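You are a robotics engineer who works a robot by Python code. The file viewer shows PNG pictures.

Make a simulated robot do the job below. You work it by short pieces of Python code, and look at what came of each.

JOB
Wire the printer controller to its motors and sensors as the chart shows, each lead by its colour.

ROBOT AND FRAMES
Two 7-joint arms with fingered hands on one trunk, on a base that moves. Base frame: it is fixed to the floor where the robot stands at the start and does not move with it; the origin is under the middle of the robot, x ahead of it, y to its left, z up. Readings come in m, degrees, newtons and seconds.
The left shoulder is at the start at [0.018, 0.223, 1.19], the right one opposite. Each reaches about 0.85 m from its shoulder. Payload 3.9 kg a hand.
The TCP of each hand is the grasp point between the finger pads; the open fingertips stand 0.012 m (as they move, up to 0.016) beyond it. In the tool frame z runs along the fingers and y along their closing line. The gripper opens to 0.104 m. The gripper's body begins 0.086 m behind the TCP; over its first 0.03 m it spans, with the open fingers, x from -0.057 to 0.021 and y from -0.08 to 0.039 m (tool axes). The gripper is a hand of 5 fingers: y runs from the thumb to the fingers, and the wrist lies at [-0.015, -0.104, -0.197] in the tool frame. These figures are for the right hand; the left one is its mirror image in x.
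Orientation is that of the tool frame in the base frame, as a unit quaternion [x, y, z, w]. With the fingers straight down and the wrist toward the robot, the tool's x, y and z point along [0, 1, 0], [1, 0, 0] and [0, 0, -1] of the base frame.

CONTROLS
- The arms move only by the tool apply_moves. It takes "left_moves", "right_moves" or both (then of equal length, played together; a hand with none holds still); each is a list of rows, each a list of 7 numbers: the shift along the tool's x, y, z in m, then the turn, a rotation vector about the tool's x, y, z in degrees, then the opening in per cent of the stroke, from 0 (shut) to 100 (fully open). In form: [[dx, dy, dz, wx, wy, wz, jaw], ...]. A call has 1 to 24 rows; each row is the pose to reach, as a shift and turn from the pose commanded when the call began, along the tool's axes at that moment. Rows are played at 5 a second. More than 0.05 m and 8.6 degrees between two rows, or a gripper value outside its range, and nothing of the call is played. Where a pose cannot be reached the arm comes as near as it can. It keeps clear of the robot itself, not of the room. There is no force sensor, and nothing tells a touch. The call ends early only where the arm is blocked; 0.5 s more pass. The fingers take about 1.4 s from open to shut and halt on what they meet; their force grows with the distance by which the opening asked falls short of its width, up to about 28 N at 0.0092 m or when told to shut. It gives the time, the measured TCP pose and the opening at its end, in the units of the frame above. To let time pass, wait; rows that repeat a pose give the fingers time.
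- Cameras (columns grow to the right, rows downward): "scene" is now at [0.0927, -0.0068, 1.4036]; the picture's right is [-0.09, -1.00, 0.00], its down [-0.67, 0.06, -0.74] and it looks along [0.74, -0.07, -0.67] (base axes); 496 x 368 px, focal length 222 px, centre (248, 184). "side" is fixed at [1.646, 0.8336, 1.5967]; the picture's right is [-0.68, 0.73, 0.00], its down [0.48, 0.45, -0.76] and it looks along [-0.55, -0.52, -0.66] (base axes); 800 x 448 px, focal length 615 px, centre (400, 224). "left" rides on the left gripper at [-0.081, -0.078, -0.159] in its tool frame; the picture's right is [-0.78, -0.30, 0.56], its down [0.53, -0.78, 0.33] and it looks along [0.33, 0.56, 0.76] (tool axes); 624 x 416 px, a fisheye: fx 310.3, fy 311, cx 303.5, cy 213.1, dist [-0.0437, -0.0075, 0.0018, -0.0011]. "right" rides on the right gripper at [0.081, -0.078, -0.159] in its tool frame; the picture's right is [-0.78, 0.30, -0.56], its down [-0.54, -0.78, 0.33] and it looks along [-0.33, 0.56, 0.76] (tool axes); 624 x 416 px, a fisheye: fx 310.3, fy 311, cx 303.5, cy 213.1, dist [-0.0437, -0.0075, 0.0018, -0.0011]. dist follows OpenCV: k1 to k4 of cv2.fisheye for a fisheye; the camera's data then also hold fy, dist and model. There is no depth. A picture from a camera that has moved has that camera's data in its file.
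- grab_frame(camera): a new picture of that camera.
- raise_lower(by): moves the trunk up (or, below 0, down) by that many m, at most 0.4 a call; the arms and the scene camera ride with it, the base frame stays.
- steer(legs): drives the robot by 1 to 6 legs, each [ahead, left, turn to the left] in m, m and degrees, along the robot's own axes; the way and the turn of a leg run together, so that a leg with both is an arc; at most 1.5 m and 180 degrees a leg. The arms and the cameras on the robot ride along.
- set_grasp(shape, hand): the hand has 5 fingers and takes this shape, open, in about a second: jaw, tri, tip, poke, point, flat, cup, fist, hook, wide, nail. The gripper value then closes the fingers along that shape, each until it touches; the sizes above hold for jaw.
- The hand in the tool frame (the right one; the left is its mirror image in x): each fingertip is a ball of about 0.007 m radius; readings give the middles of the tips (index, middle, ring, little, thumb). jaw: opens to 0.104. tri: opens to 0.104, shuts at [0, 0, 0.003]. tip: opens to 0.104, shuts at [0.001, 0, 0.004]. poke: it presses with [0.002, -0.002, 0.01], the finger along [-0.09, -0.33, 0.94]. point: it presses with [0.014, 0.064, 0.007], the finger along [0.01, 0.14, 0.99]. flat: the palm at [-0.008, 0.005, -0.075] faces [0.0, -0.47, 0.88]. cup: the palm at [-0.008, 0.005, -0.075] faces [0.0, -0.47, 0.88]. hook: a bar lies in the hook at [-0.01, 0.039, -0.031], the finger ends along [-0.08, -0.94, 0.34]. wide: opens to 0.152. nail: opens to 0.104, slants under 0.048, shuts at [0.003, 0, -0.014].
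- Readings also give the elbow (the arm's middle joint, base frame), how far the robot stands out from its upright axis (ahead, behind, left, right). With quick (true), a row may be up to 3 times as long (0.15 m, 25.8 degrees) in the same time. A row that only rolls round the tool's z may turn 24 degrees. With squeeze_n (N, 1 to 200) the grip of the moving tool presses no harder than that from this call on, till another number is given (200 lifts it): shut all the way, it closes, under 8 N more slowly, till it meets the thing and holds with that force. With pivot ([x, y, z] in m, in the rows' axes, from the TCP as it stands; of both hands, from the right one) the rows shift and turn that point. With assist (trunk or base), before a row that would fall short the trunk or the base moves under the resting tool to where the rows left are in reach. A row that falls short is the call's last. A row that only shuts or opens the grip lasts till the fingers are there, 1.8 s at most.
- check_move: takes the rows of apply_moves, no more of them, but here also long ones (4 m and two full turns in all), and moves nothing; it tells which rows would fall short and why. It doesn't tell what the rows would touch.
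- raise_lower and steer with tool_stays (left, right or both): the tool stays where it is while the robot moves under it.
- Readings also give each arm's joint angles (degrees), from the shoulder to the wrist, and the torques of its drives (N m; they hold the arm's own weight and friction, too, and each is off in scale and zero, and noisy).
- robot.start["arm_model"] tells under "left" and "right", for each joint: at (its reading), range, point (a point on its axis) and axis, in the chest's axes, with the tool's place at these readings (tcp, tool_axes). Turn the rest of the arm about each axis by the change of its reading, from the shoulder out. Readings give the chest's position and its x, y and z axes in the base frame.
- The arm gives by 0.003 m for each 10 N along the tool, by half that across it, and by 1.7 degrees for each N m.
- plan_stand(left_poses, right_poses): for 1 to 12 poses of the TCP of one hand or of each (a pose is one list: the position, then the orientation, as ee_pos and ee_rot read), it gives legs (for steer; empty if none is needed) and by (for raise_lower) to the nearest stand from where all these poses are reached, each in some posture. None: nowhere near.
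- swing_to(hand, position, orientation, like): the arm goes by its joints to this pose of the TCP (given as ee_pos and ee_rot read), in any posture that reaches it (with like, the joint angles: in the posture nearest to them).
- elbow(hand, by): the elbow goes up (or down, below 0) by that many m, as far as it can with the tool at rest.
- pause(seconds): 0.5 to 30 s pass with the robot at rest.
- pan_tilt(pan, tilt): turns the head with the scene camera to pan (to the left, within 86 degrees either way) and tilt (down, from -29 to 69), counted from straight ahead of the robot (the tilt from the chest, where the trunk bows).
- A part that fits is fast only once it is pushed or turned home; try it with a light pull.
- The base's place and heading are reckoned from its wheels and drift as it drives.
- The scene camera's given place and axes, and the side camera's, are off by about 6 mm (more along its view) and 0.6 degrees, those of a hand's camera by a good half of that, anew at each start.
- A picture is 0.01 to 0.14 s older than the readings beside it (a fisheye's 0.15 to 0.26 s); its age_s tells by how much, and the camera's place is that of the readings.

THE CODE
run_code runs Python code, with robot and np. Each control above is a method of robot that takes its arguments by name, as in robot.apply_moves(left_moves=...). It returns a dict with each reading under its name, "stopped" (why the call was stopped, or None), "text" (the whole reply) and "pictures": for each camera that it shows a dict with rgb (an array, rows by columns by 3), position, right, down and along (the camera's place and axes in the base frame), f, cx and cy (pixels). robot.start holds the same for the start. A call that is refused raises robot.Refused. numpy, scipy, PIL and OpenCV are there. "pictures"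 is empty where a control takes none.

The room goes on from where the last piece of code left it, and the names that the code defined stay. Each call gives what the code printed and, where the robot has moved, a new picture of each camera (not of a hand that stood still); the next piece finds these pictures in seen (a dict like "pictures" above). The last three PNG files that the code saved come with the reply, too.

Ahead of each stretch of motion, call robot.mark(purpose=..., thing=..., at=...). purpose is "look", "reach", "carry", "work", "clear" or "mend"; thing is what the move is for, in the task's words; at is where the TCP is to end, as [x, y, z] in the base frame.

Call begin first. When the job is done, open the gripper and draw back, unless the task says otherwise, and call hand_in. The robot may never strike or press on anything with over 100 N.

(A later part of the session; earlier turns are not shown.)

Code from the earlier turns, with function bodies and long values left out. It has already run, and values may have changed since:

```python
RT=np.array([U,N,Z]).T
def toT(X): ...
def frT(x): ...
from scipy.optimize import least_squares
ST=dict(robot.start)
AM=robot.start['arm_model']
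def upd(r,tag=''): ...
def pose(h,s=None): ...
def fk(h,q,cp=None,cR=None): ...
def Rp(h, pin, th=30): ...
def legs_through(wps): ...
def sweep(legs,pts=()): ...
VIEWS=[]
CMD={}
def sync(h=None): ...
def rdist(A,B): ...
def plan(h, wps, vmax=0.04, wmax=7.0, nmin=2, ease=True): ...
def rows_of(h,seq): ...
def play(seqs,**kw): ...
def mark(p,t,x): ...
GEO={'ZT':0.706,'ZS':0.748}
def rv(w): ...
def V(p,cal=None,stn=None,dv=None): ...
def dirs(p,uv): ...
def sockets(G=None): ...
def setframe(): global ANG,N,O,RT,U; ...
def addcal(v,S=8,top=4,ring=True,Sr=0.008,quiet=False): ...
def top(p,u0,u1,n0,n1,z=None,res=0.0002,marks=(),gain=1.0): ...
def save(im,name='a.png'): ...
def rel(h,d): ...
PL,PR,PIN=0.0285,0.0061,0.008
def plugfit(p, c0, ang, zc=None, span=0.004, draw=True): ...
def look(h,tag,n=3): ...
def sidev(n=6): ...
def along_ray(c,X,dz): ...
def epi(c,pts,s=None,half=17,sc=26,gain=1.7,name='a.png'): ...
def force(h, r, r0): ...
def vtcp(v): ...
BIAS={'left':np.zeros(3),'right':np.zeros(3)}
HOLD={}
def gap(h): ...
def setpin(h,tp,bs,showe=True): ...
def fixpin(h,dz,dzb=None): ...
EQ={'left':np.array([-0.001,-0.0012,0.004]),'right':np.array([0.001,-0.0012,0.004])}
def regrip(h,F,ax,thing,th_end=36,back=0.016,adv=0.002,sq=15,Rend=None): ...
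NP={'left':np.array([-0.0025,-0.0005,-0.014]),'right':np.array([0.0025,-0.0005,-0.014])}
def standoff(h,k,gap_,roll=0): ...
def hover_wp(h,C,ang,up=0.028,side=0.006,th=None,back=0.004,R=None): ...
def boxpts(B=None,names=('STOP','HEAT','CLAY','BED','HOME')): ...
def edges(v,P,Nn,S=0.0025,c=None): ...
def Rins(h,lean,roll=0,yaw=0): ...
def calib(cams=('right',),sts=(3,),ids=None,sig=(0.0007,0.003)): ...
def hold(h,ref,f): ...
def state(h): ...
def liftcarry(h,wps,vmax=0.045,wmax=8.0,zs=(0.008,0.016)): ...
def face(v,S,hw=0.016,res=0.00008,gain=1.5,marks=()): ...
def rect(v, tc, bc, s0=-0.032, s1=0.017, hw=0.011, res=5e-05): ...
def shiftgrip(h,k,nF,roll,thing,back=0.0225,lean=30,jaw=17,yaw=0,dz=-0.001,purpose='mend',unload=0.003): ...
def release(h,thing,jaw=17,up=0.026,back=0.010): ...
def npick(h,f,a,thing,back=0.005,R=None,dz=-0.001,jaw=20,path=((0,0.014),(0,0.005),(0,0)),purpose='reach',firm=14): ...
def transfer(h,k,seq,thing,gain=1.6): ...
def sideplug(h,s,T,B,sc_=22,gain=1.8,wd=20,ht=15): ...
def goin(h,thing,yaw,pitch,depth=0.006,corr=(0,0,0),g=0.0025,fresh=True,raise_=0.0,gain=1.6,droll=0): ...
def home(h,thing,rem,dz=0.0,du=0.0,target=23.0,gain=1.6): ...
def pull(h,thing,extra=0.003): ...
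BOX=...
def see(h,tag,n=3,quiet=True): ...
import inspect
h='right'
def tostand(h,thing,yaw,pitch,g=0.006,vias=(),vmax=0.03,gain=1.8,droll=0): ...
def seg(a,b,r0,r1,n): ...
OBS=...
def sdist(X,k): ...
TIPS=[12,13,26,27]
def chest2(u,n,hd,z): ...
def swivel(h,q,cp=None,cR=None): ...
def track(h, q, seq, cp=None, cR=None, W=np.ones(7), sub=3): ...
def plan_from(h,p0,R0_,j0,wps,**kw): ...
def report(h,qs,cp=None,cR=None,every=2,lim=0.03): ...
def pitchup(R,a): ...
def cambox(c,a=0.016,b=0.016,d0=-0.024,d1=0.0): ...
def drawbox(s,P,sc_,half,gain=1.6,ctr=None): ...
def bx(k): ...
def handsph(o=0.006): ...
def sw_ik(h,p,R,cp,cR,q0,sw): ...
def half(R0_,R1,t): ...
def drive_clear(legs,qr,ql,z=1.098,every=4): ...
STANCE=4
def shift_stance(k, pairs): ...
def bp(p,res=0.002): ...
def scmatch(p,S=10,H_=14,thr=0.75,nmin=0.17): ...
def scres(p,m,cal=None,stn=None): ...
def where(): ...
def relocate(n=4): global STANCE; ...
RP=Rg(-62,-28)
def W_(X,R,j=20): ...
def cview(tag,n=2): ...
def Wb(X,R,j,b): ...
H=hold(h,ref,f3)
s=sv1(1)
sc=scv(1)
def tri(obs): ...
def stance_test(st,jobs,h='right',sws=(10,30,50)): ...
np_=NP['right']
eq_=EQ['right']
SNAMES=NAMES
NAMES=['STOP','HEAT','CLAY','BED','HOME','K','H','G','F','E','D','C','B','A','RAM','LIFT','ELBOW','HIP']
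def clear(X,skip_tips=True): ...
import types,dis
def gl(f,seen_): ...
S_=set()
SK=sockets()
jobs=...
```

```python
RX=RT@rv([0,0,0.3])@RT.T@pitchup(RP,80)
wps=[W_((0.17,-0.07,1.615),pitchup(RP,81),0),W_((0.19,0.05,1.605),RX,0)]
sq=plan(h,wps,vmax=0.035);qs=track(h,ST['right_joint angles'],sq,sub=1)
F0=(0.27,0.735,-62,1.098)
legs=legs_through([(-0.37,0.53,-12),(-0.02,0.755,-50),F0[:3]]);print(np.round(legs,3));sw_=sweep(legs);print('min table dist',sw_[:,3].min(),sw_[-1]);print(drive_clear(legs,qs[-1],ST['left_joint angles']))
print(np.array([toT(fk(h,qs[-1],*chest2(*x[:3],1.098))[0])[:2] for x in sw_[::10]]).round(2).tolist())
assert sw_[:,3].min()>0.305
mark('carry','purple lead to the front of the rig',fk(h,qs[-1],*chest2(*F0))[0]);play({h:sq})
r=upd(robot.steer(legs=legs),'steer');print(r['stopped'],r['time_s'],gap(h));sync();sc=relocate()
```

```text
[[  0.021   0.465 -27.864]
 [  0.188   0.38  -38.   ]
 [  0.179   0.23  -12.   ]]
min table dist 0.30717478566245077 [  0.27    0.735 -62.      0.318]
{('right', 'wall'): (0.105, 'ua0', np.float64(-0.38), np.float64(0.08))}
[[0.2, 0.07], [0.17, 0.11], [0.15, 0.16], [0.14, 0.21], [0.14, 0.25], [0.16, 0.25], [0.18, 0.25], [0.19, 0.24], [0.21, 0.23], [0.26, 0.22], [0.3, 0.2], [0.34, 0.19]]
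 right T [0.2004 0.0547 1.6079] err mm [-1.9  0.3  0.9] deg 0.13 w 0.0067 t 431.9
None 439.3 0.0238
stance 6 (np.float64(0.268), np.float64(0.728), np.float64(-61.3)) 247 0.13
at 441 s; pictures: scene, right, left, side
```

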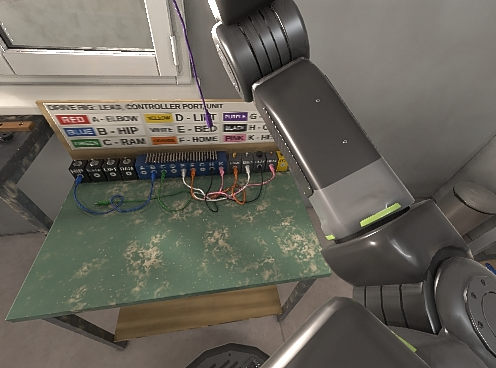

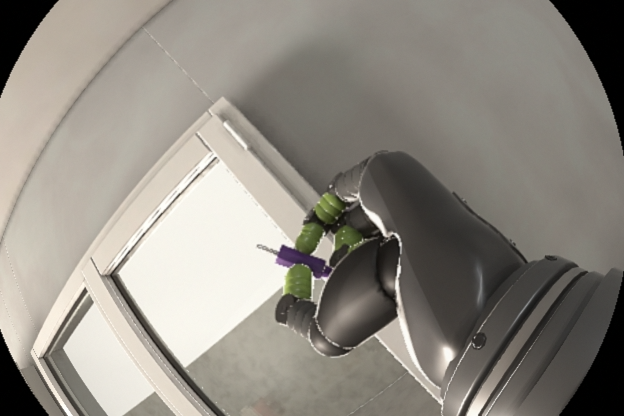

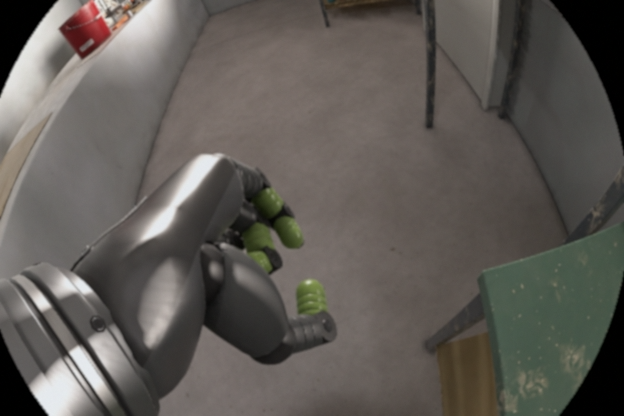

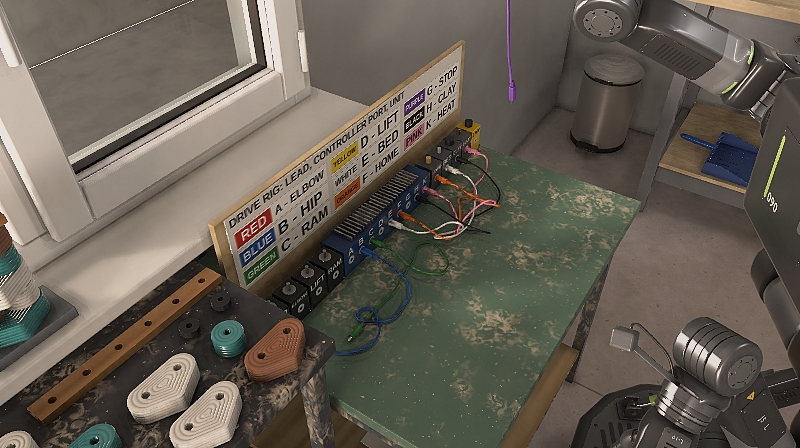

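```python
H['k']='STOP';so=standoff(h,'STOP',0.008,-5);mid=(so[0]+RT@np.array([0.012,0.075,0.022]),so[1],0)
R0_=CMD[h][1];print(toT(CMD[h][0]),rdist(R0_,so[1]))
wps=[W_((0.37,0.235,1.40),half(R0_,so[1],0.18),0),W_((0.36,0.255,1.28),half(R0_,so[1],0.3),0),W_((0.22,0.245,1.11),half(R0_,so[1],0.52),0),W_((0.08,0.20,0.93),half(R0_,so[1],0.8),0),W_((0.025,0.15,0.81),half(R0_,so[1],0.96),0),mid]
sq=plan(h,wps,vmax=0.044,wmax=7.5);qs=track(h,ST['right_joint angles'],sq,sub=1);report(h,qs)
print(robot.check_move(right_moves=rows_of(h,sq[::-1][::2][::-1]+[so]))['text'][:200],len(sq))
```

```text
[0.3875 0.1678 1.6078] 97.08520641428836
  0 [0.39 0.17 1.59] [114, 8, -30, 81, -18, -77, 101] sw 43 el [0.21 0.3  1.21] {}
  2 [0.38 0.19 1.52] [105, 10, -35, 97, -27, -89, 102] sw 49 el [0.21 0.28 1.16] {}
  4 [0.38 0.21 1.43] [96, 11, -43, 109, -39, -100, 102] sw 55 el [0.2  0.28 1.11] {}
  6 [0.37 0.23 1.35] [88, 13, -52, 117, -52, -110, 102] sw 60 el [0.2  0.28 1.06] {}
  8 [0.36 0.24 1.27] [79, 14, -61, 120, -68, -115, 102] sw 62 el [0.19 0.28 1.01] {}
  10 [0.31 0.24 1.2 ] [66, 20, -61, 124, -81, -115, 101] sw 56 el [0.14 0.3  0.94] {}
  12 [0.25 0.23 1.15] [52, 27, -57, 128, -90, -115, 105] sw 52 el [0.08 0.33 0.89] {}
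  14 [0.2  0.22 1.08] [37, 32, -49, 125, -96, -115, 113] sw 48 el [0.03 0.37 0.86] {}
  16 [0.14 0.2  1.02] [23, 32, -38, 118, -97, -115, 125] sw 43 el [-0.    0.42  0.83] {}
  18 [0.09 0.18 0.94] [15, 27, -25, 104, -97, -115, 138] sw 37 el [-0.    0.46  0.81] {}
  20 [0.04 0.15 0.87] [16, 20, -15, 84, -96, -115, 153] sw 29 el [0.03 0.47 0.79] {'table': (0.021, 'wrist')}
  22 [0.01 0.12 0.79] [28, 13, -6, 52, -93, -115, 172] sw 20 el [0.09 0.43 0.81] {'table': (-0.051, 'wrist')}
  24 [-0.    0.1   0.75] [42, 11, -2, 21, -91, -115, 172] sw 14 el [0.13 0.38 0.85] {'table': (-0.056, 'wrist')}
right hand would fall short: row 13, 14 (row 13: joint 6, 7 at its end (1 is at the shoulder); short by 0.043 m and 2.0 degrees; the last pose is in reach with the trunk moved by -0.15 m; with assist  25
at 446 s; pictures: scene, side
```

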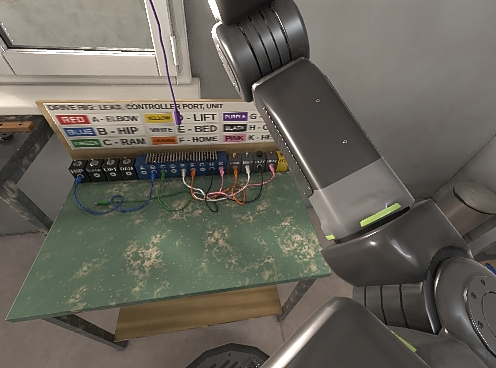

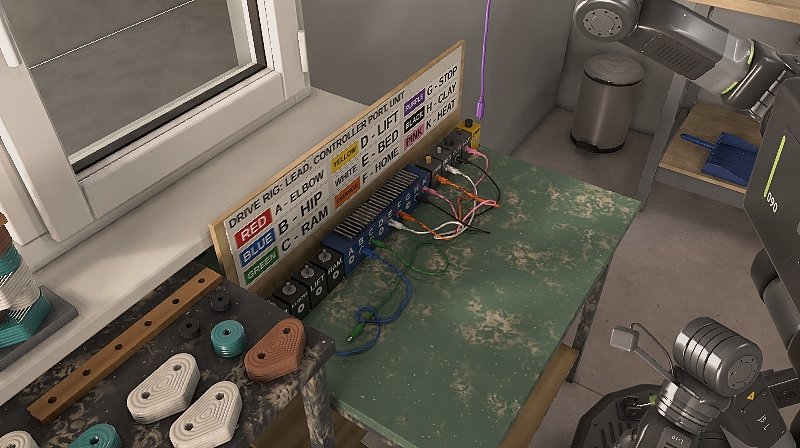

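```python
def jointish(h,q0,q1,pts,ts=None,w=(1,1,1,0.4,1,1,1),cp=None,cR=None):
    rg=np.array(AM[h]['range'],float)+[8,-8];P_=np.r_[[toT(fk(h,q0,cp,cR)[0])],pts,[toT(fk(h,q1,cp,cR)[0])]];d=np.r_[0,np.cumsum(np.linalg.norm(np.diff(P_,axis=0),axis=1))];ts=d[1:-1]/d[-1] if ts is None else ts;out=[]
    for X,t in zip(pts,ts):
        ql=np.array(q0)*(1-t)+np.array(q1)*t;r_=least_squares(lambda q:np.r_[(fk(h,q,cp,cR)[0]-frT(X))*2000,(q-ql)*w],np.clip(ql,rg[:,0]+.1,rg[:,1]-.1),bounds=(rg[:,0],rg[:,1]));p_,R_,_=fk(h,r_.x,cp,cR);out.append((p_,R_,0))
    return out
q1,e=sw_ik(h,mid[0],mid[1],None,None,(25,25,0,85,0,-85,100),25);print(q1.round(0),e)
wps=jointish(h,ST['right_joint angles'],q1,[(0.375,0.235,1.40),(0.355,0.255,1.28),(0.22,0.24,1.11),(0.085,0.19,0.93),(0.03,0.145,0.81)])+[mid]
sq=plan(h,wps,vmax=0.044,wmax=7.5);qs=track(h,ST['right_joint angles'],sq,sub=1);report(h,qs)
print([np.round(RT.T@x[1]@H['at'],2).tolist() for x in sq[::3]])
print(robot.check_move(right_moves=rows_of(h,sq[::-1][::2][::-1]+[so]))['text'][:200],len(sq))
```

```text
[  30.   13.   -5.   46.  -91. -115.  172.] 2.0411364510870516
  0 [0.39 0.17 1.59] [113, 8, -29, 82, -18, -76, 102] sw 42 el [0.21 0.3  1.21] {}
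  2 [0.39 0.2  1.52] [101, 9, -29, 100, -22, -83, 108] sw 42 el [0.21 0.28 1.14] {}
  4 [0.38 0.23 1.44] [89, 10, -31, 116, -28, -90, 114] sw 41 el [0.21 0.28 1.07] {}
  6 [0.37 0.24 1.36] [76, 9, -33, 129, -35, -95, 120] sw 40 el [0.21 0.29 1.  ] {}
  8 [0.35 0.25 1.27] [65, 6, -37, 136, -45, -104, 127] sw 37 el [0.21 0.32 0.94] {}
  10 [0.32 0.25 1.21] [57, 6, -42, 138, -61, -111, 134] sw 35 el [0.2  0.34 0.9 ] {}
  12 [0.28 0.25 1.17] [52, 6, -42, 137, -72, -115, 140] sw 32 el [0.19 0.36 0.88] {}
  14 [0.23 0.24 1.12] [43, 5, -36, 136, -80, -115, 145] sw 23 el [0.18 0.4  0.84] {}
  16 [0.18 0.22 1.06] [32, 6, -27, 134, -81, -115, 151] sw 16 el [0.15 0.44 0.81] {}
  18 [0.12 0.2  0.99] [25, 6, -17, 127, -81, -115, 156] sw 11 el [0.13 0.47 0.79] {}
  20 [0.08 0.18 0.93] [21, 7, -9, 115, -81, -115, 161] sw 9 el [0.11 0.48 0.79] {}
  22 [0.06 0.17 0.87] [18, 9, -7, 103, -81, -114, 163] sw 12 el [0.09 0.49 0.78] {}
  24 [0.04 0.16 0.83] [17, 12, -7, 91, -83, -113, 162] sw 16 el [0.07 0.49 0.78] {}
  26 [0.02 0.13 0.79] [22, 13, -7, 68, -86, -114, 168] sw 19 el [0.08 0.46 0.79] {'table': (-0.011, 'wrist')}
  28 [0.   0.1  0.76] [36, 12, -5, 34, -88, -115, 172] sw 18 el [0.12 0.4  0.83] {'table': (-0.066, 'wrist')}
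  29 [-0.    0.1   0.75] [42, 12, -4, 21, -89, -115, 172] sw 16 el [0.13 0.38 0.85] {'table': (-0.055, 'wrist')}
[[0.4, 0.06, 0.91], [0.25, 0.08, 0.97], [0.08, -0.01, 1.0], [-0.14, -0.22, 0.96], [-0.42, -0.27, 0.87], [-0.6, -0.24, 0.76], [-0.65, -0.2, 0.74], [-0.55, -0.21, 0.8], [-0.32, -0.4, 0.86], [-0.13, -0.44, 0.89]]
right hand would fall short: row 14, 15, 16 (row 14: joint 7 at its end (1 is at the shoulder); short by 0.01 m and 2.0 degrees; the last pose is in reach with the trunk moved by -0.15 m; with assist  30
at 446 s; pictures: scene, side
```

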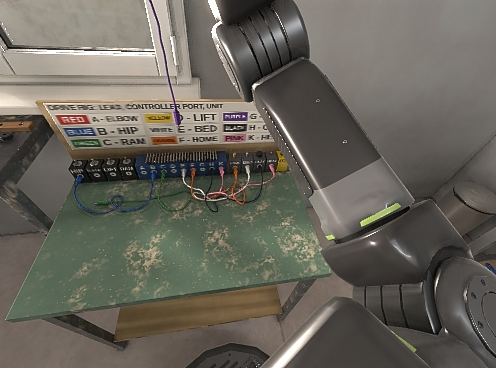

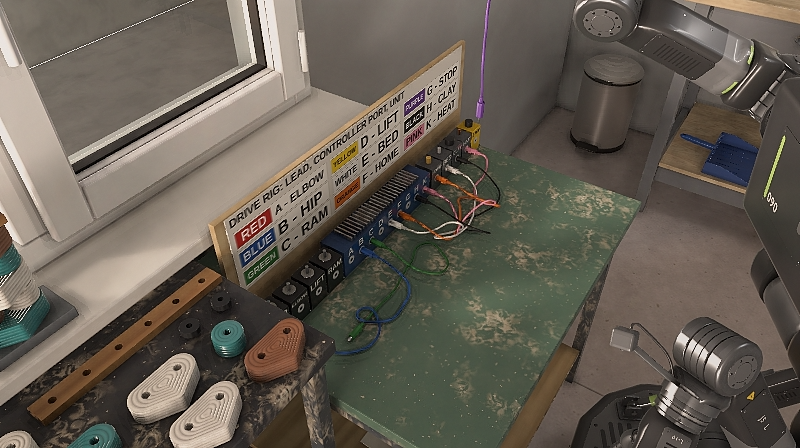

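```python
def standoff(h,k,gap_,roll=0):
    H=HOLD[h];R0_=vtcp(H['ref'])[1];a0=R0_@H['at'];Rn=rv([0,0,-np.pi/2-np.arctan2(a0[1],a0[0])])@R0_;Rn=rv([0,np.radians(roll),0])@Rn
    X=sockets()[k]+[0,gap_+PIN+PL/2,0];return (frT(X-Rn@H['pt']-BIAS[h]),RT@Rn,0)
so=standoff(h,'STOP',0.008,-5);mid=(so[0]+RT@np.array([0.012,0.075,0.022]),so[1],0);print(RT.T@so[1]@H['at'],rdist(so[1],Rins(h,28,-5)))
q1,e=sw_ik(h,mid[0],mid[1],None,None,(25,25,0,85,0,-85,100),25);print(q1.round(0),e)
wps=jointish(h,ST['right_joint angles'],q1,[(0.375,0.235,1.40),(0.355,0.255,1.28),(0.22,0.24,1.11),(0.085,0.19,0.93),(0.03,0.145,0.81)])+[mid]
sq=plan(h,wps,vmax=0.044,wmax=7.5);qs=track(h,ST['right_joint angles'],sq,sub=1);report(h,qs)
print([np.round(RT.T@x[1]@H['at'],2).tolist() for x in sq[::3]])
print(robot.check_move(right_moves=rows_of(h,sq[::-1][::2][::-1]+[so]))['text'][:200],len(sq))
```

```text
[ 0. -1. -0.] 5.012472515584443
[ 11.  24.  15. 108. -15. -99. 106.] 1.2448375663609568e-11
  0 [0.39 0.17 1.59] [113, 9, -29, 82, -15, -75, 100] sw 41 el [0.21 0.3  1.21] {}
  2 [0.38 0.2  1.52] [101, 12, -27, 103, -12, -80, 101] sw 39 el [0.19 0.27 1.14] {}
  4 [0.38 0.23 1.44] [88, 15, -26, 120, -12, -85, 104] sw 38 el [0.18 0.27 1.07] {}
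  6 [0.37 0.24 1.35] [78, 15, -29, 132, -19, -95, 107] sw 39 el [0.18 0.28 1.01] {}
  8 [0.36 0.25 1.28] [75, 10, -36, 136, -32, -113, 109] sw 43 el [0.2  0.29 0.99] {}
  10 [0.33 0.26 1.24] [67, 8, -42, 138, -53, -115, 107] sw 42 el [0.2  0.31 0.95] {}
  12 [0.29 0.24 1.19] [56, 5, -41, 136, -73, -115, 105] sw 34 el [0.2  0.35 0.9 ] {}
  14 [0.23 0.23 1.12] [44, 7, -36, 136, -83, -115, 108] sw 26 el [0.17 0.39 0.85] {}
  16 [0.17 0.22 1.05] [33, 8, -26, 138, -80, -115, 109] sw 18 el [0.14 0.43 0.81] {}
  18 [0.12 0.2  0.98] [23, 11, -13, 138, -68, -115, 108] sw 14 el [0.1  0.46 0.79] {}
  20 [0.07 0.18 0.91] [14, 14, 0, 135, -51, -111, 108] sw 15 el [0.05 0.49 0.78] {}
  22 [0.05 0.16 0.85] [10, 16, 12, 132, -31, -108, 102] sw 16 el [0.03 0.5  0.78] {}
  24 [0.02 0.13 0.78] [10, 18, 19, 118, -20, -101, 99] sw 17 el [0.02 0.5  0.79] {}
  26 [0.01 0.11 0.75] [13, 19, 19, 108, -20, -98, 100] sw 17 el [0.02 0.49 0.79] {}
[[0.42, 0.07, 0.9], [0.39, 0.14, 0.91], [0.36, 0.02, 0.93], [0.23, -0.3, 0.92], [0.02, -0.43, 0.9], [-0.14, -0.55, 0.82], [-0.17, -0.76, 0.62], [-0.08, -0.93, 0.35], [0.02, -1.0, 0.06]]
every row is in reach
right fingertips at the last pose, as now bent (base frame): [[0.559, 0.114, 0.739], [0.561, 0.147, 0.774], [0.559, 0.166, 0.772], [0.557, 0.179, 0.771], [0.581, 0.122, 0.742]] 27
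at 446 s; pictures: scene, side
```

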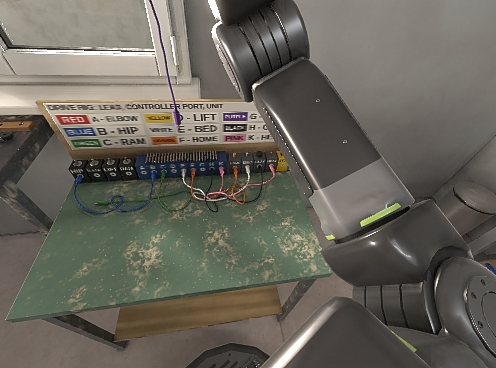

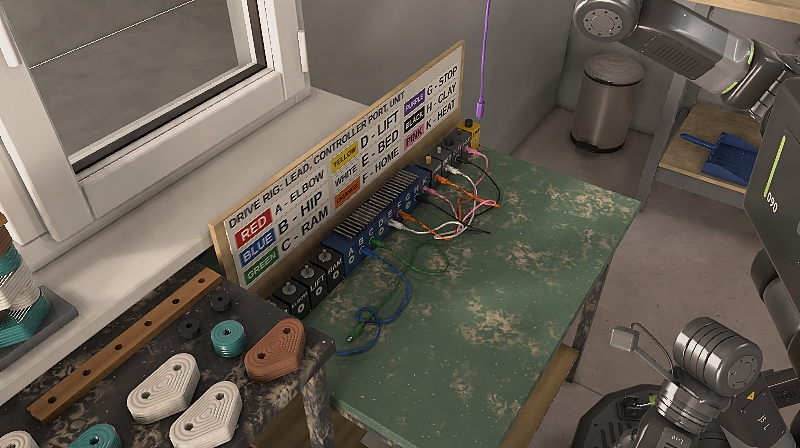

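```python
def jointish(h,q0,q1,pts,ts=None,w=(1,1,1,0.15,1,1.5,1),cp=None,cR=None):
    rg=np.array(AM[h]['range'],float)+[6,-6];P_=np.r_[[toT(fk(h,q0,cp,cR)[0])],pts,[toT(fk(h,q1,cp,cR)[0])]];d=np.r_[0,np.cumsum(np.linalg.norm(np.diff(P_,axis=0),axis=1))];ts=d[1:-1]/d[-1] if ts is None else ts;out=[]
    for X,t in zip(pts,ts):
        ql=np.array(q0)*(1-t)+np.array(q1)*t;r_=least_squares(lambda q:np.r_[(fk(h,q,cp,cR)[0]-frT(X))*2000,(q-ql)*w],np.clip(ql,rg[:,0]+.1,rg[:,1]-.1),bounds=(rg[:,0],rg[:,1]));p_,R_,_=fk(h,r_.x,cp,cR);out.append((p_,R_,0))
    return out
wps=jointish(h,ST['right_joint angles'],q1,[(0.395,0.215,1.40),(0.39,0.24,1.28),(0.245,0.195,1.11),(0.095,0.145,0.93),(0.03,0.125,0.81)])+[mid]
sq=plan(h,wps,vmax=0.044,wmax=7.5);qs=track(h,ST['right_joint angles'],sq,sub=1);report(h,qs,every=3)
r=robot.check_move(right_moves=rows_of(h,sq[::-1][::2][::-1]+[so]));assert 'every row' in r['text']
mark('carry','purple plug to STOP',so[0]);r=play({h:sq});print(gap(h),r['right_joint angles'])
v=look(h,'STOPmid',3);addcal(v,S=12,Sr=0.012);calib(cams=(),sts=(STANCE,),ids=[v['id']]);setframe();sync()
s=sidev(4);save(top(s,-0.05,0.55,-0.02,0.42,res=0.0007,gain=1.5),'a.png')
```

```text
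0 [0.39 0.17 1.59] [113, 9, -29, 82, -16, -75, 101] sw 41 el [0.21 0.3  1.21] {}
  3 [0.39 0.2  1.48] [95, 14, -28, 108, -13, -80, 103] sw 39 el [0.19 0.27 1.1 ] {}
  6 [0.4  0.23 1.35] [77, 17, -28, 128, -11, -85, 106] sw 38 el [0.16 0.28 1.01] {}
  9 [0.37 0.24 1.23] [58, 21, -30, 141, -20, -89, 111] sw 38 el [0.12 0.31 0.92] {}
  12 [0.32 0.22 1.18] [53, 18, -36, 141, -42, -104, 112] sw 37 el [0.13 0.33 0.89] {}
  15 [0.26 0.19 1.13] [48, 18, -34, 138, -55, -115, 113] sw 34 el [0.12 0.35 0.87] {}
  18 [0.18 0.17 1.03] [31, 25, -17, 142, -41, -115, 116] sw 29 el [0.05 0.4  0.83] {}
  21 [0.1  0.14 0.93] [14, 30, 5, 138, -18, -108, 115] sw 29 el [-0.02  0.46  0.82] {}
  24 [0.04 0.13 0.82] [6, 31, 11, 124, -12, -103, 114] sw 33 el [-0.05  0.49  0.82] {}
  27 [0.01 0.11 0.75] [9, 31, 10, 108, -9, -101, 112] sw 33 el [-0.04  0.47  0.82] {}
 right T [0.0119 0.1065 0.7479] err mm [ 0.8 -0.2 -1.8] deg 0.2 w 0.0053 t 453.5
0.0232 [14.0, 15.7, 20.8, 107.9, -22.3, -96.2, 96.6]
STOPmid [('aboveblue', 4, [1.4, -3.4]), ('b2shut', 4, [1.7, -3.3]), ('b1hover', 3, [1.6, -3.4]), ('hover', 3, [1.7, -3.4])]
   rings {'STOP': (0.96, [-5.7, 0.1])}
rms 0.58 0.19 28 3
stance 6 [0.577  0.0785] 7.72
  180 STOPmid [-0.   0.3  0.5 -0.7  0.4 -0.2]
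at 454 s; pictures: scene, right, side, a.png
```

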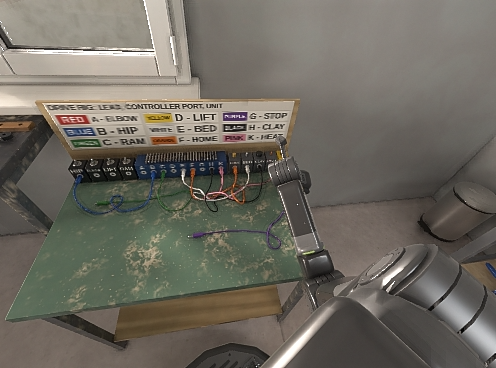

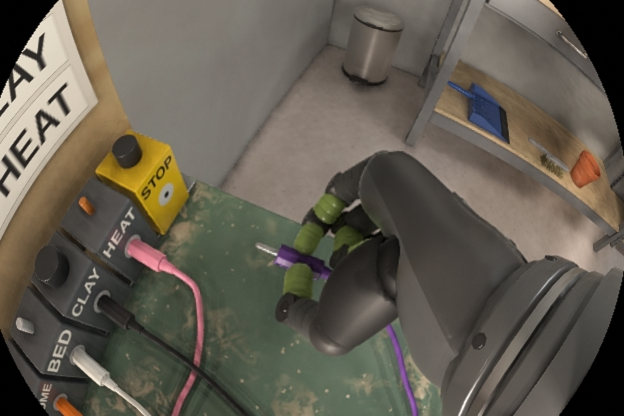

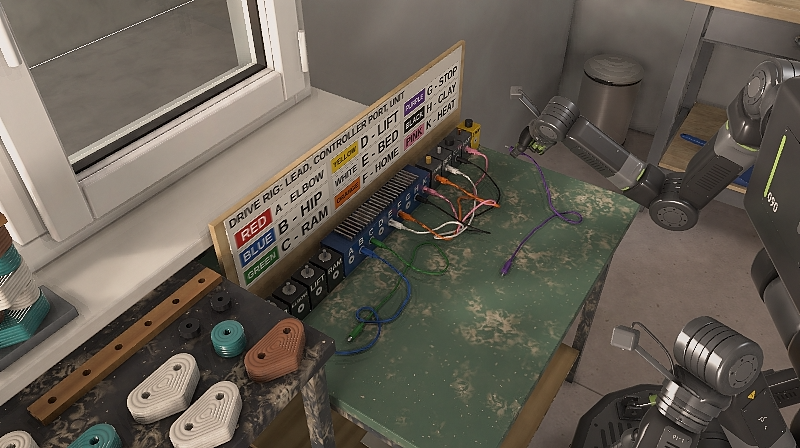

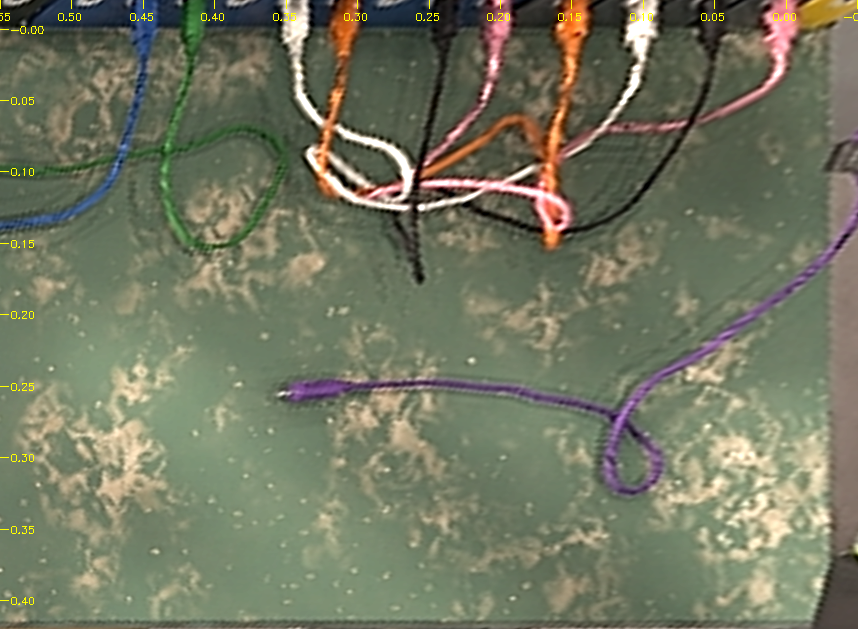

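```python
def midlook(h,tag,gain=1.5,n=3):
    H=HOLD[h];s=sidev(10);v=see(h,tag,n,quiet=False);H['v']=v;H['s']=s;T,B,y_,p_=state(h);c=V(v);print(' gap',gap(h),'rigid T',T.round(4),round(y_,1),round(p_,1),'cam',c['position'].round(3))
    t0_=np.array(H['ref']['st'][h+'_fingertips'])[[0,4]].mean(0);t1_=np.array(ST[h+'_fingertips'])[[0,4]].mean(0);print(' fingertip shift (tool) mm',((t1_-t0_)*1000).round(1))
    H['zc']=T[2];H['org']=(T[0]+0.025,T[1]-0.012)
    im=top(v,T[0]-0.025,T[0]+0.025,T[1]-0.012,T[1]+0.056,z=T[2],res=0.0001,gain=gain,marks=[T,along_ray(c,B,T[2]-B[2])])[:660];save(np.hstack([im,sideplug(h,s,T,B)]),'a.png')
    save(np.hstack([np.clip(rect(x,H['tipc'],H['basec'],s0=-0.04,s1=0.019,hw=0.016,res=0.00007)*g_,0,255).astype(np.uint8) for x,g_ in((H['ref'],2.0),(v,gain))]),'b.png')
midlook(h,'STOPmid2')
```

```text
dv [ 0.1 -0.2  0.8 -2.  -0.9 -3.1] tab [6, 6, 4] {'STOP': (0.97, [-0.0, -0.0])}
 seen TCP [0.0097 0.1098 0.7473] -cmd mm [-0.6 -0.3 -0.6] rot [ 0.1 -0.1  0.2] rings 1 table 16
 gap 0.0232 rigid T [0.0098 0.0847 0.7586] -0.2 -0.2 cam [0.072 0.123 0.93 ]
 fingertip shift (tool) mm [ 0.2 -1.2  1.4]
at 454 s; pictures: a.png, b.png
```

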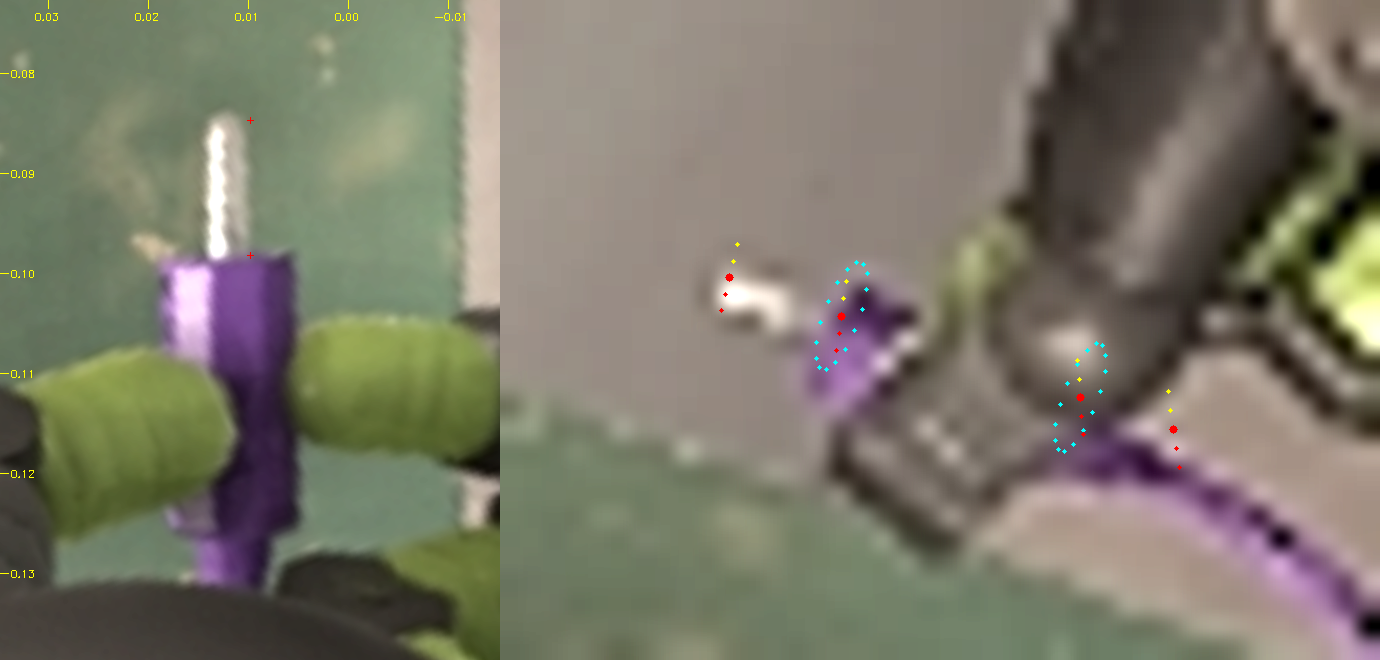

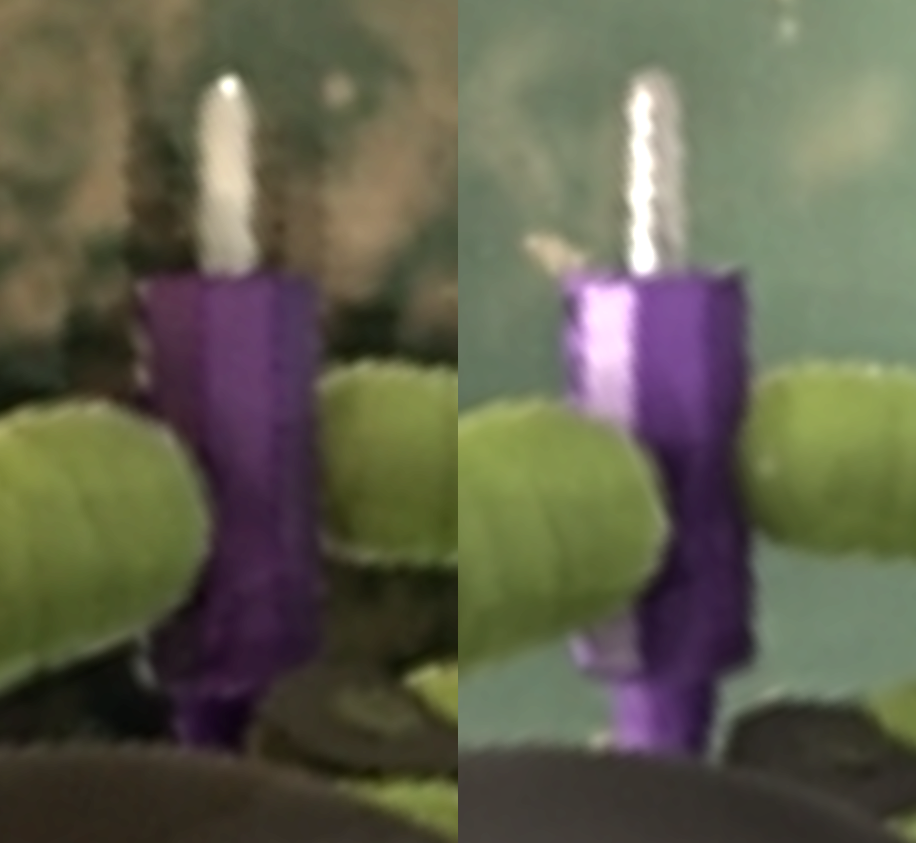

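```python
setpin(h,(226,116),(228,258),showe=False);fixpin(h,-2.3,-2.9);T,B,y_,p_=state(h);print(y_,p_,np.linalg.norm(T-B))
s=H['s'];save(sideplug(h,s,T,B,gain=1.6,sc_=30,wd=18,ht=11),'a.png');save(np.hstack([face(s,SK['STOP'],gain=1.2),face(H['v'],SK['STOP'],gain=1.2)]),'b.png')
```

```text
tip-socket [11.4 83.8 17.5]
1.651077703062268 2.4008432432476727 0.014323105028958732
at 454 s; pictures: a.png, b.png
```

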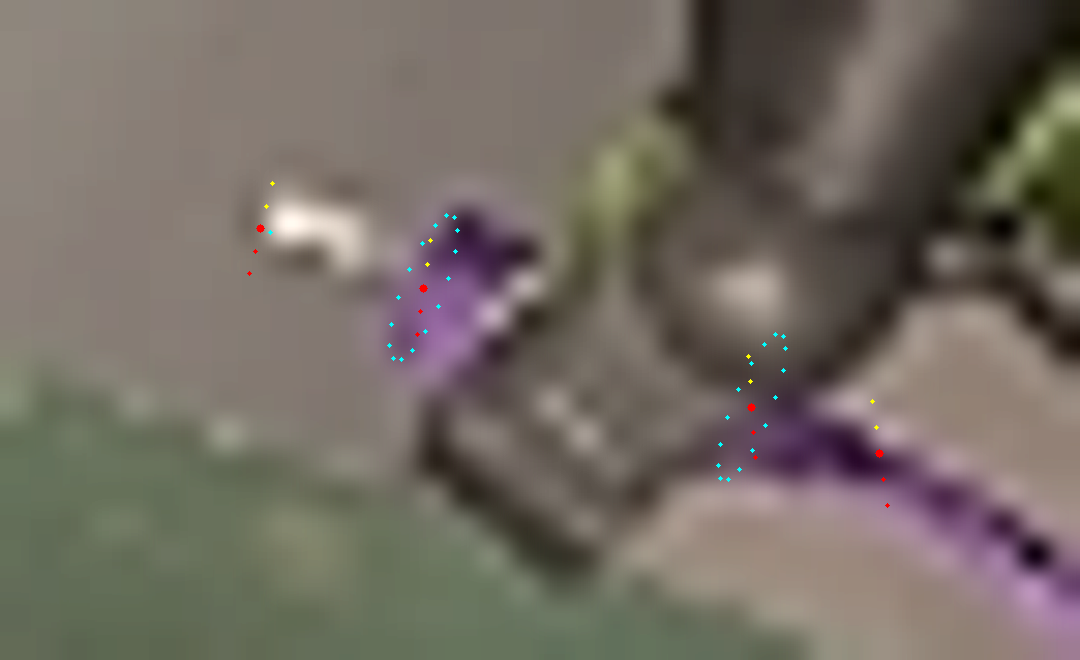

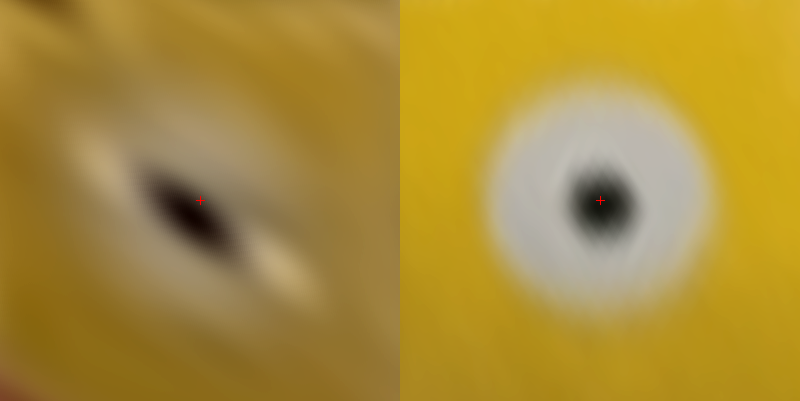

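```python
fixpin(h,-2.2,-3.05);T,B,y_,p_=state(h);print(y_,p_)
tostand(h,'purple plug to STOP',1.2,3.4,gain=1.4);s=sidev(6);T,B,y_,p_=state(h);save(sideplug(h,s,T,B,gain=1.6,sc_=26,wd=18,ht=11),'c.png')
```

```text
tip-socket [11.4 83.8 17.6]
2.00632978610222 3.409059720533762
 right T [-0.      0.0337  0.7329] err mm [0.6 0.9 1. ] deg 0.24 w 0.0061 t 455.8
  dv [0. 0. 0. 0. 0. 0.] tab [] {}
 edge fit shift 1.0 0.0 -cmd mm [-0.5 -0.7  0.7] dv [-3.3 -1.1  0.5  1.2 17.  -9.4] rings ['STOP'] edges 10 rms 1.3
 seen TCP [-0.0011  0.0322  0.7326] -cmd mm [-0.5 -0.7  0.7] rot [0.9 0.5 0.3] rings 1 table 0
 gap 0.0215 [0.0039, 0.0092, -0.0135] [0.0014, -0.0121, -0.0152] tip-socket [0.2 5.5 0.9] yaw,pitch 0.8 -0.8 cam [0.0629 0.0309 0.9146]
at 456 s; pictures: scene, right, side, a.png, b.png, c.png
```

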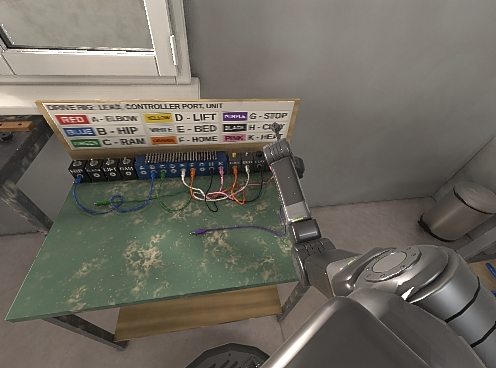

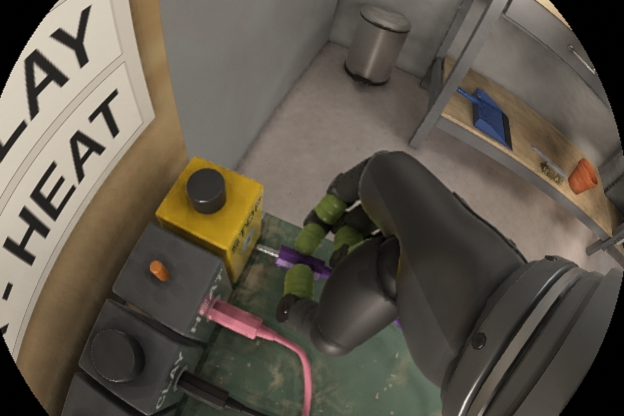

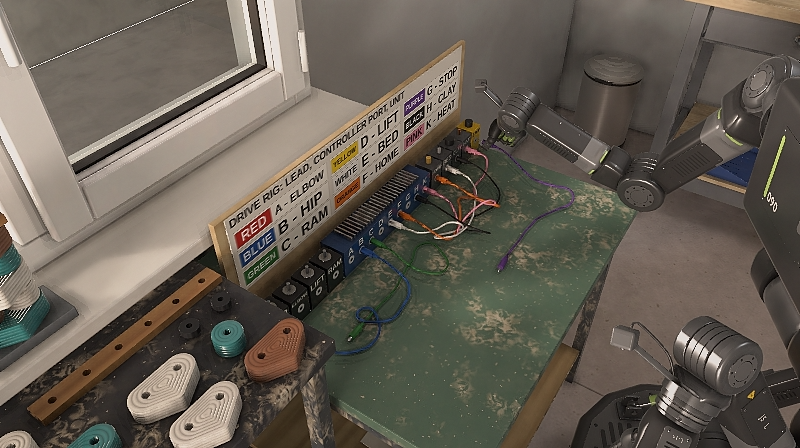

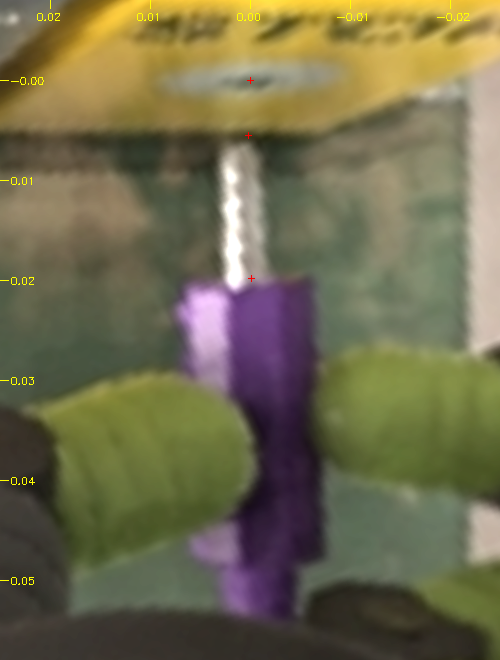

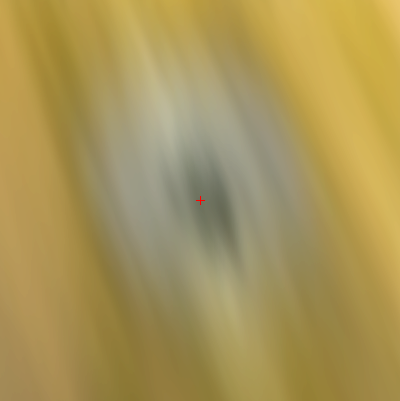

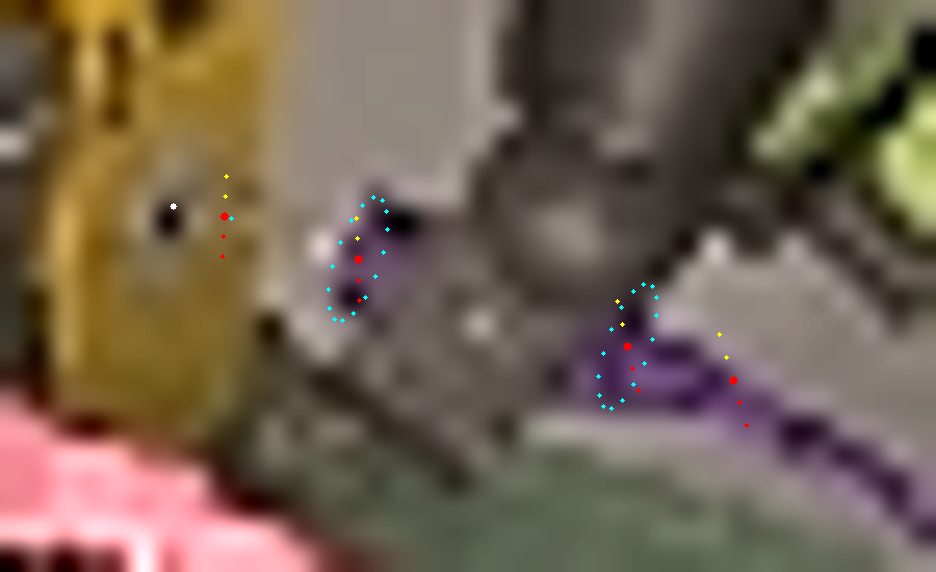

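```python
setpin(h,(241,137),(246,283),showe=False);fixpin(h,0.0,0.0)
goin(h,'purple plug part way into STOP',2.2,0.3,depth=0.008,fresh=False,gain=1.4)
```

```text
tip-socket [0.9 5.7 0.9]
 tip-socket [0.9 5.7 0.9]
 right T [-0.0006  0.0214  0.7316] err mm [-0.1  2.1  0.5] deg 0.33 w 0.0061 t 457.3
 force [ 0.4 -6.3  0.5] gap 0.0235
 edge fit shift -0.5 -1.5 -cmd mm [-0.   2.2  0.2] dv [-0.7  1.9 -0.1  6.6 11.4 -2.9] rings [] edges 10 rms 0.55
 seen TCP [-0.0006  0.0215  0.7314] -cmd mm [-0.   2.2  0.2] rot [ 0.8  0.5 -0. ] rings 0 table 0
 tip-socket [ 0.3 -5.  -0.3]
at 457 s; pictures: scene, right, side, a.png
```

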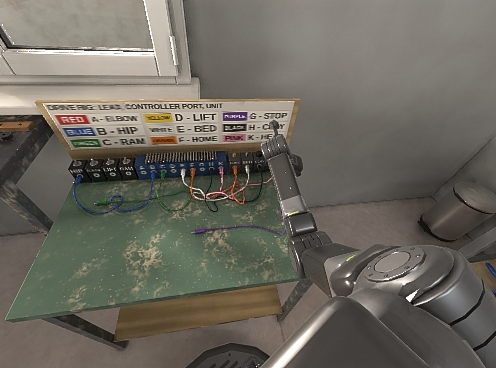

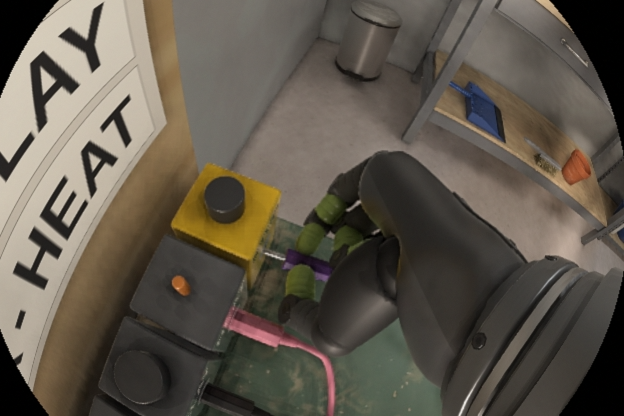

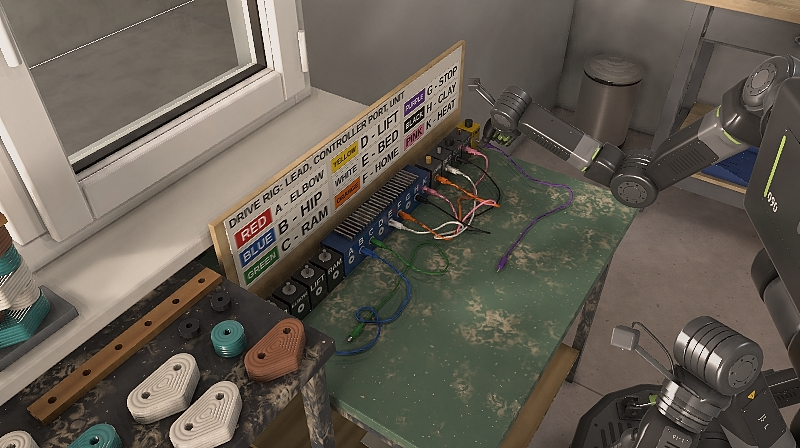

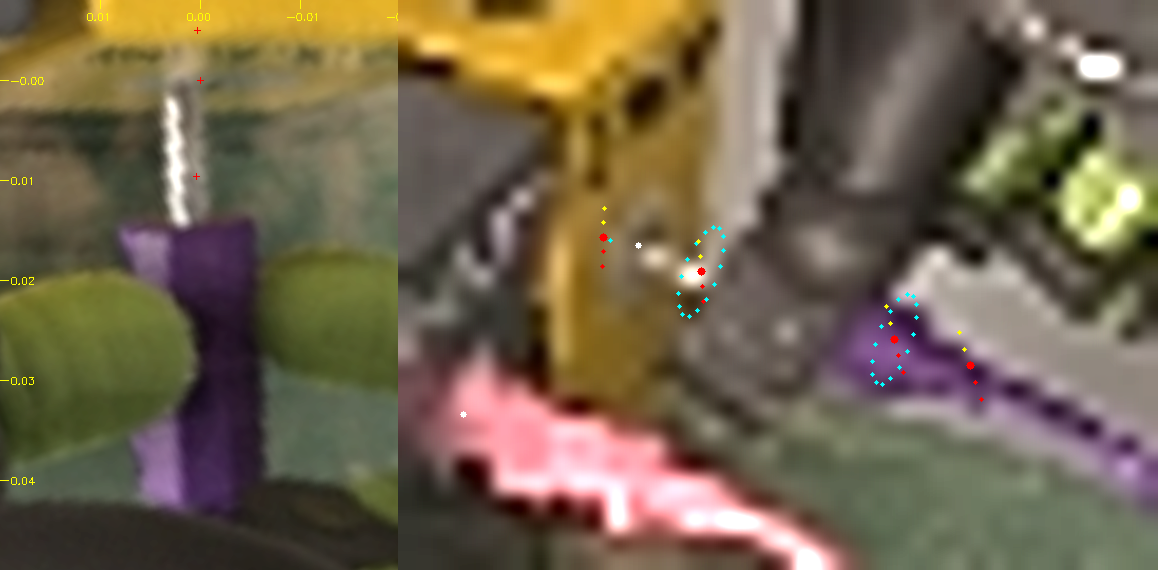

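```python
mark('mend','purple plug, aim again at STOP',rel(h,[0,0.008,0]))
r=play({h:[(rel(h,[0,0.004,0]),CMD[h][1],0),(rel(h,[-0.0005,0.008,0]),CMD[h][1],0)]});print(force(h,r,H['r0']),gap(h),r['right_fingertips'][0],r['right_fingertips'][4])
v=see(h,'STOPback',4);H['v']=v;s=sidev(12);S=SK['STOP'];T,B,y_,p_=state(h);H['zc']=S[2];H['org']=(S[0]+0.025,-0.008)
save(top(v,S[0]-0.025,S[0]+0.025,-0.008,0.06,z=S[2],res=0.0001,gain=1.4,marks=[S])[:660],'a.png')
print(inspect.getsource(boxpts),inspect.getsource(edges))
save(np.hstack([top(x,-0.035,0.125,-0.06,0.015,z=BOX['ZB'],res=0.00025,gain=1.4,marks=boxpts()[0].reshape(-1,3)) for x in(v,[y for y in VIEWS if y['tag']=='STOPmid2'][-1])]),'b.png')
```

```text
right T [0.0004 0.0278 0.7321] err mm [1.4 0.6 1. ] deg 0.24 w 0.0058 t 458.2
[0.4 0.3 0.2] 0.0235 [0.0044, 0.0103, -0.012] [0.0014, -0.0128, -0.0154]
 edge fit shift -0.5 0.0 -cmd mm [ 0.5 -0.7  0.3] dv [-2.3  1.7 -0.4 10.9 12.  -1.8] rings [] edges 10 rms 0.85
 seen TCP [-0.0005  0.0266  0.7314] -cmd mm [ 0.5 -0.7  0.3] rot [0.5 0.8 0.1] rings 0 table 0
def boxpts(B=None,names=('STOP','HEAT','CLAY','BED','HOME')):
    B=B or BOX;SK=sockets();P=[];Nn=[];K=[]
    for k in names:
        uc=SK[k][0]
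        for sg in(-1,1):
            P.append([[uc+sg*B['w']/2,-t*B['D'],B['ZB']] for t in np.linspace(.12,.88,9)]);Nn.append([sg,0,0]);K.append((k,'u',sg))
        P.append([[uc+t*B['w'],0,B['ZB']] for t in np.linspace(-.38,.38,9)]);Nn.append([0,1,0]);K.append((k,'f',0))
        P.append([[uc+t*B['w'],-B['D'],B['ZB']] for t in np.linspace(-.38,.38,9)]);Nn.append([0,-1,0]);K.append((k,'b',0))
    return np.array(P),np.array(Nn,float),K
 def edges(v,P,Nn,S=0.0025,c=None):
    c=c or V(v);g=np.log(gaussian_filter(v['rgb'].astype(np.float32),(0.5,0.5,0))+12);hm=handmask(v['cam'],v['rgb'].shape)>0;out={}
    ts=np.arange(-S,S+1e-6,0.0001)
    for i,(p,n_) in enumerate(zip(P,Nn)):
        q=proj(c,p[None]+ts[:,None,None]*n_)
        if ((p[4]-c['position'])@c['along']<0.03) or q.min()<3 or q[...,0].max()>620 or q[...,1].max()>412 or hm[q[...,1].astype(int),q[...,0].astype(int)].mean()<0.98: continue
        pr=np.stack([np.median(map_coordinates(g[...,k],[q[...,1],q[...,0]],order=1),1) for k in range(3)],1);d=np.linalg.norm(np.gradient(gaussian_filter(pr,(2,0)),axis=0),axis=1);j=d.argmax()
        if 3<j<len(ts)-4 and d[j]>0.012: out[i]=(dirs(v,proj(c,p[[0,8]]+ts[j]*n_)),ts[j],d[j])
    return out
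at 458 s; pictures: scene, right, side, a.png, b.png
```

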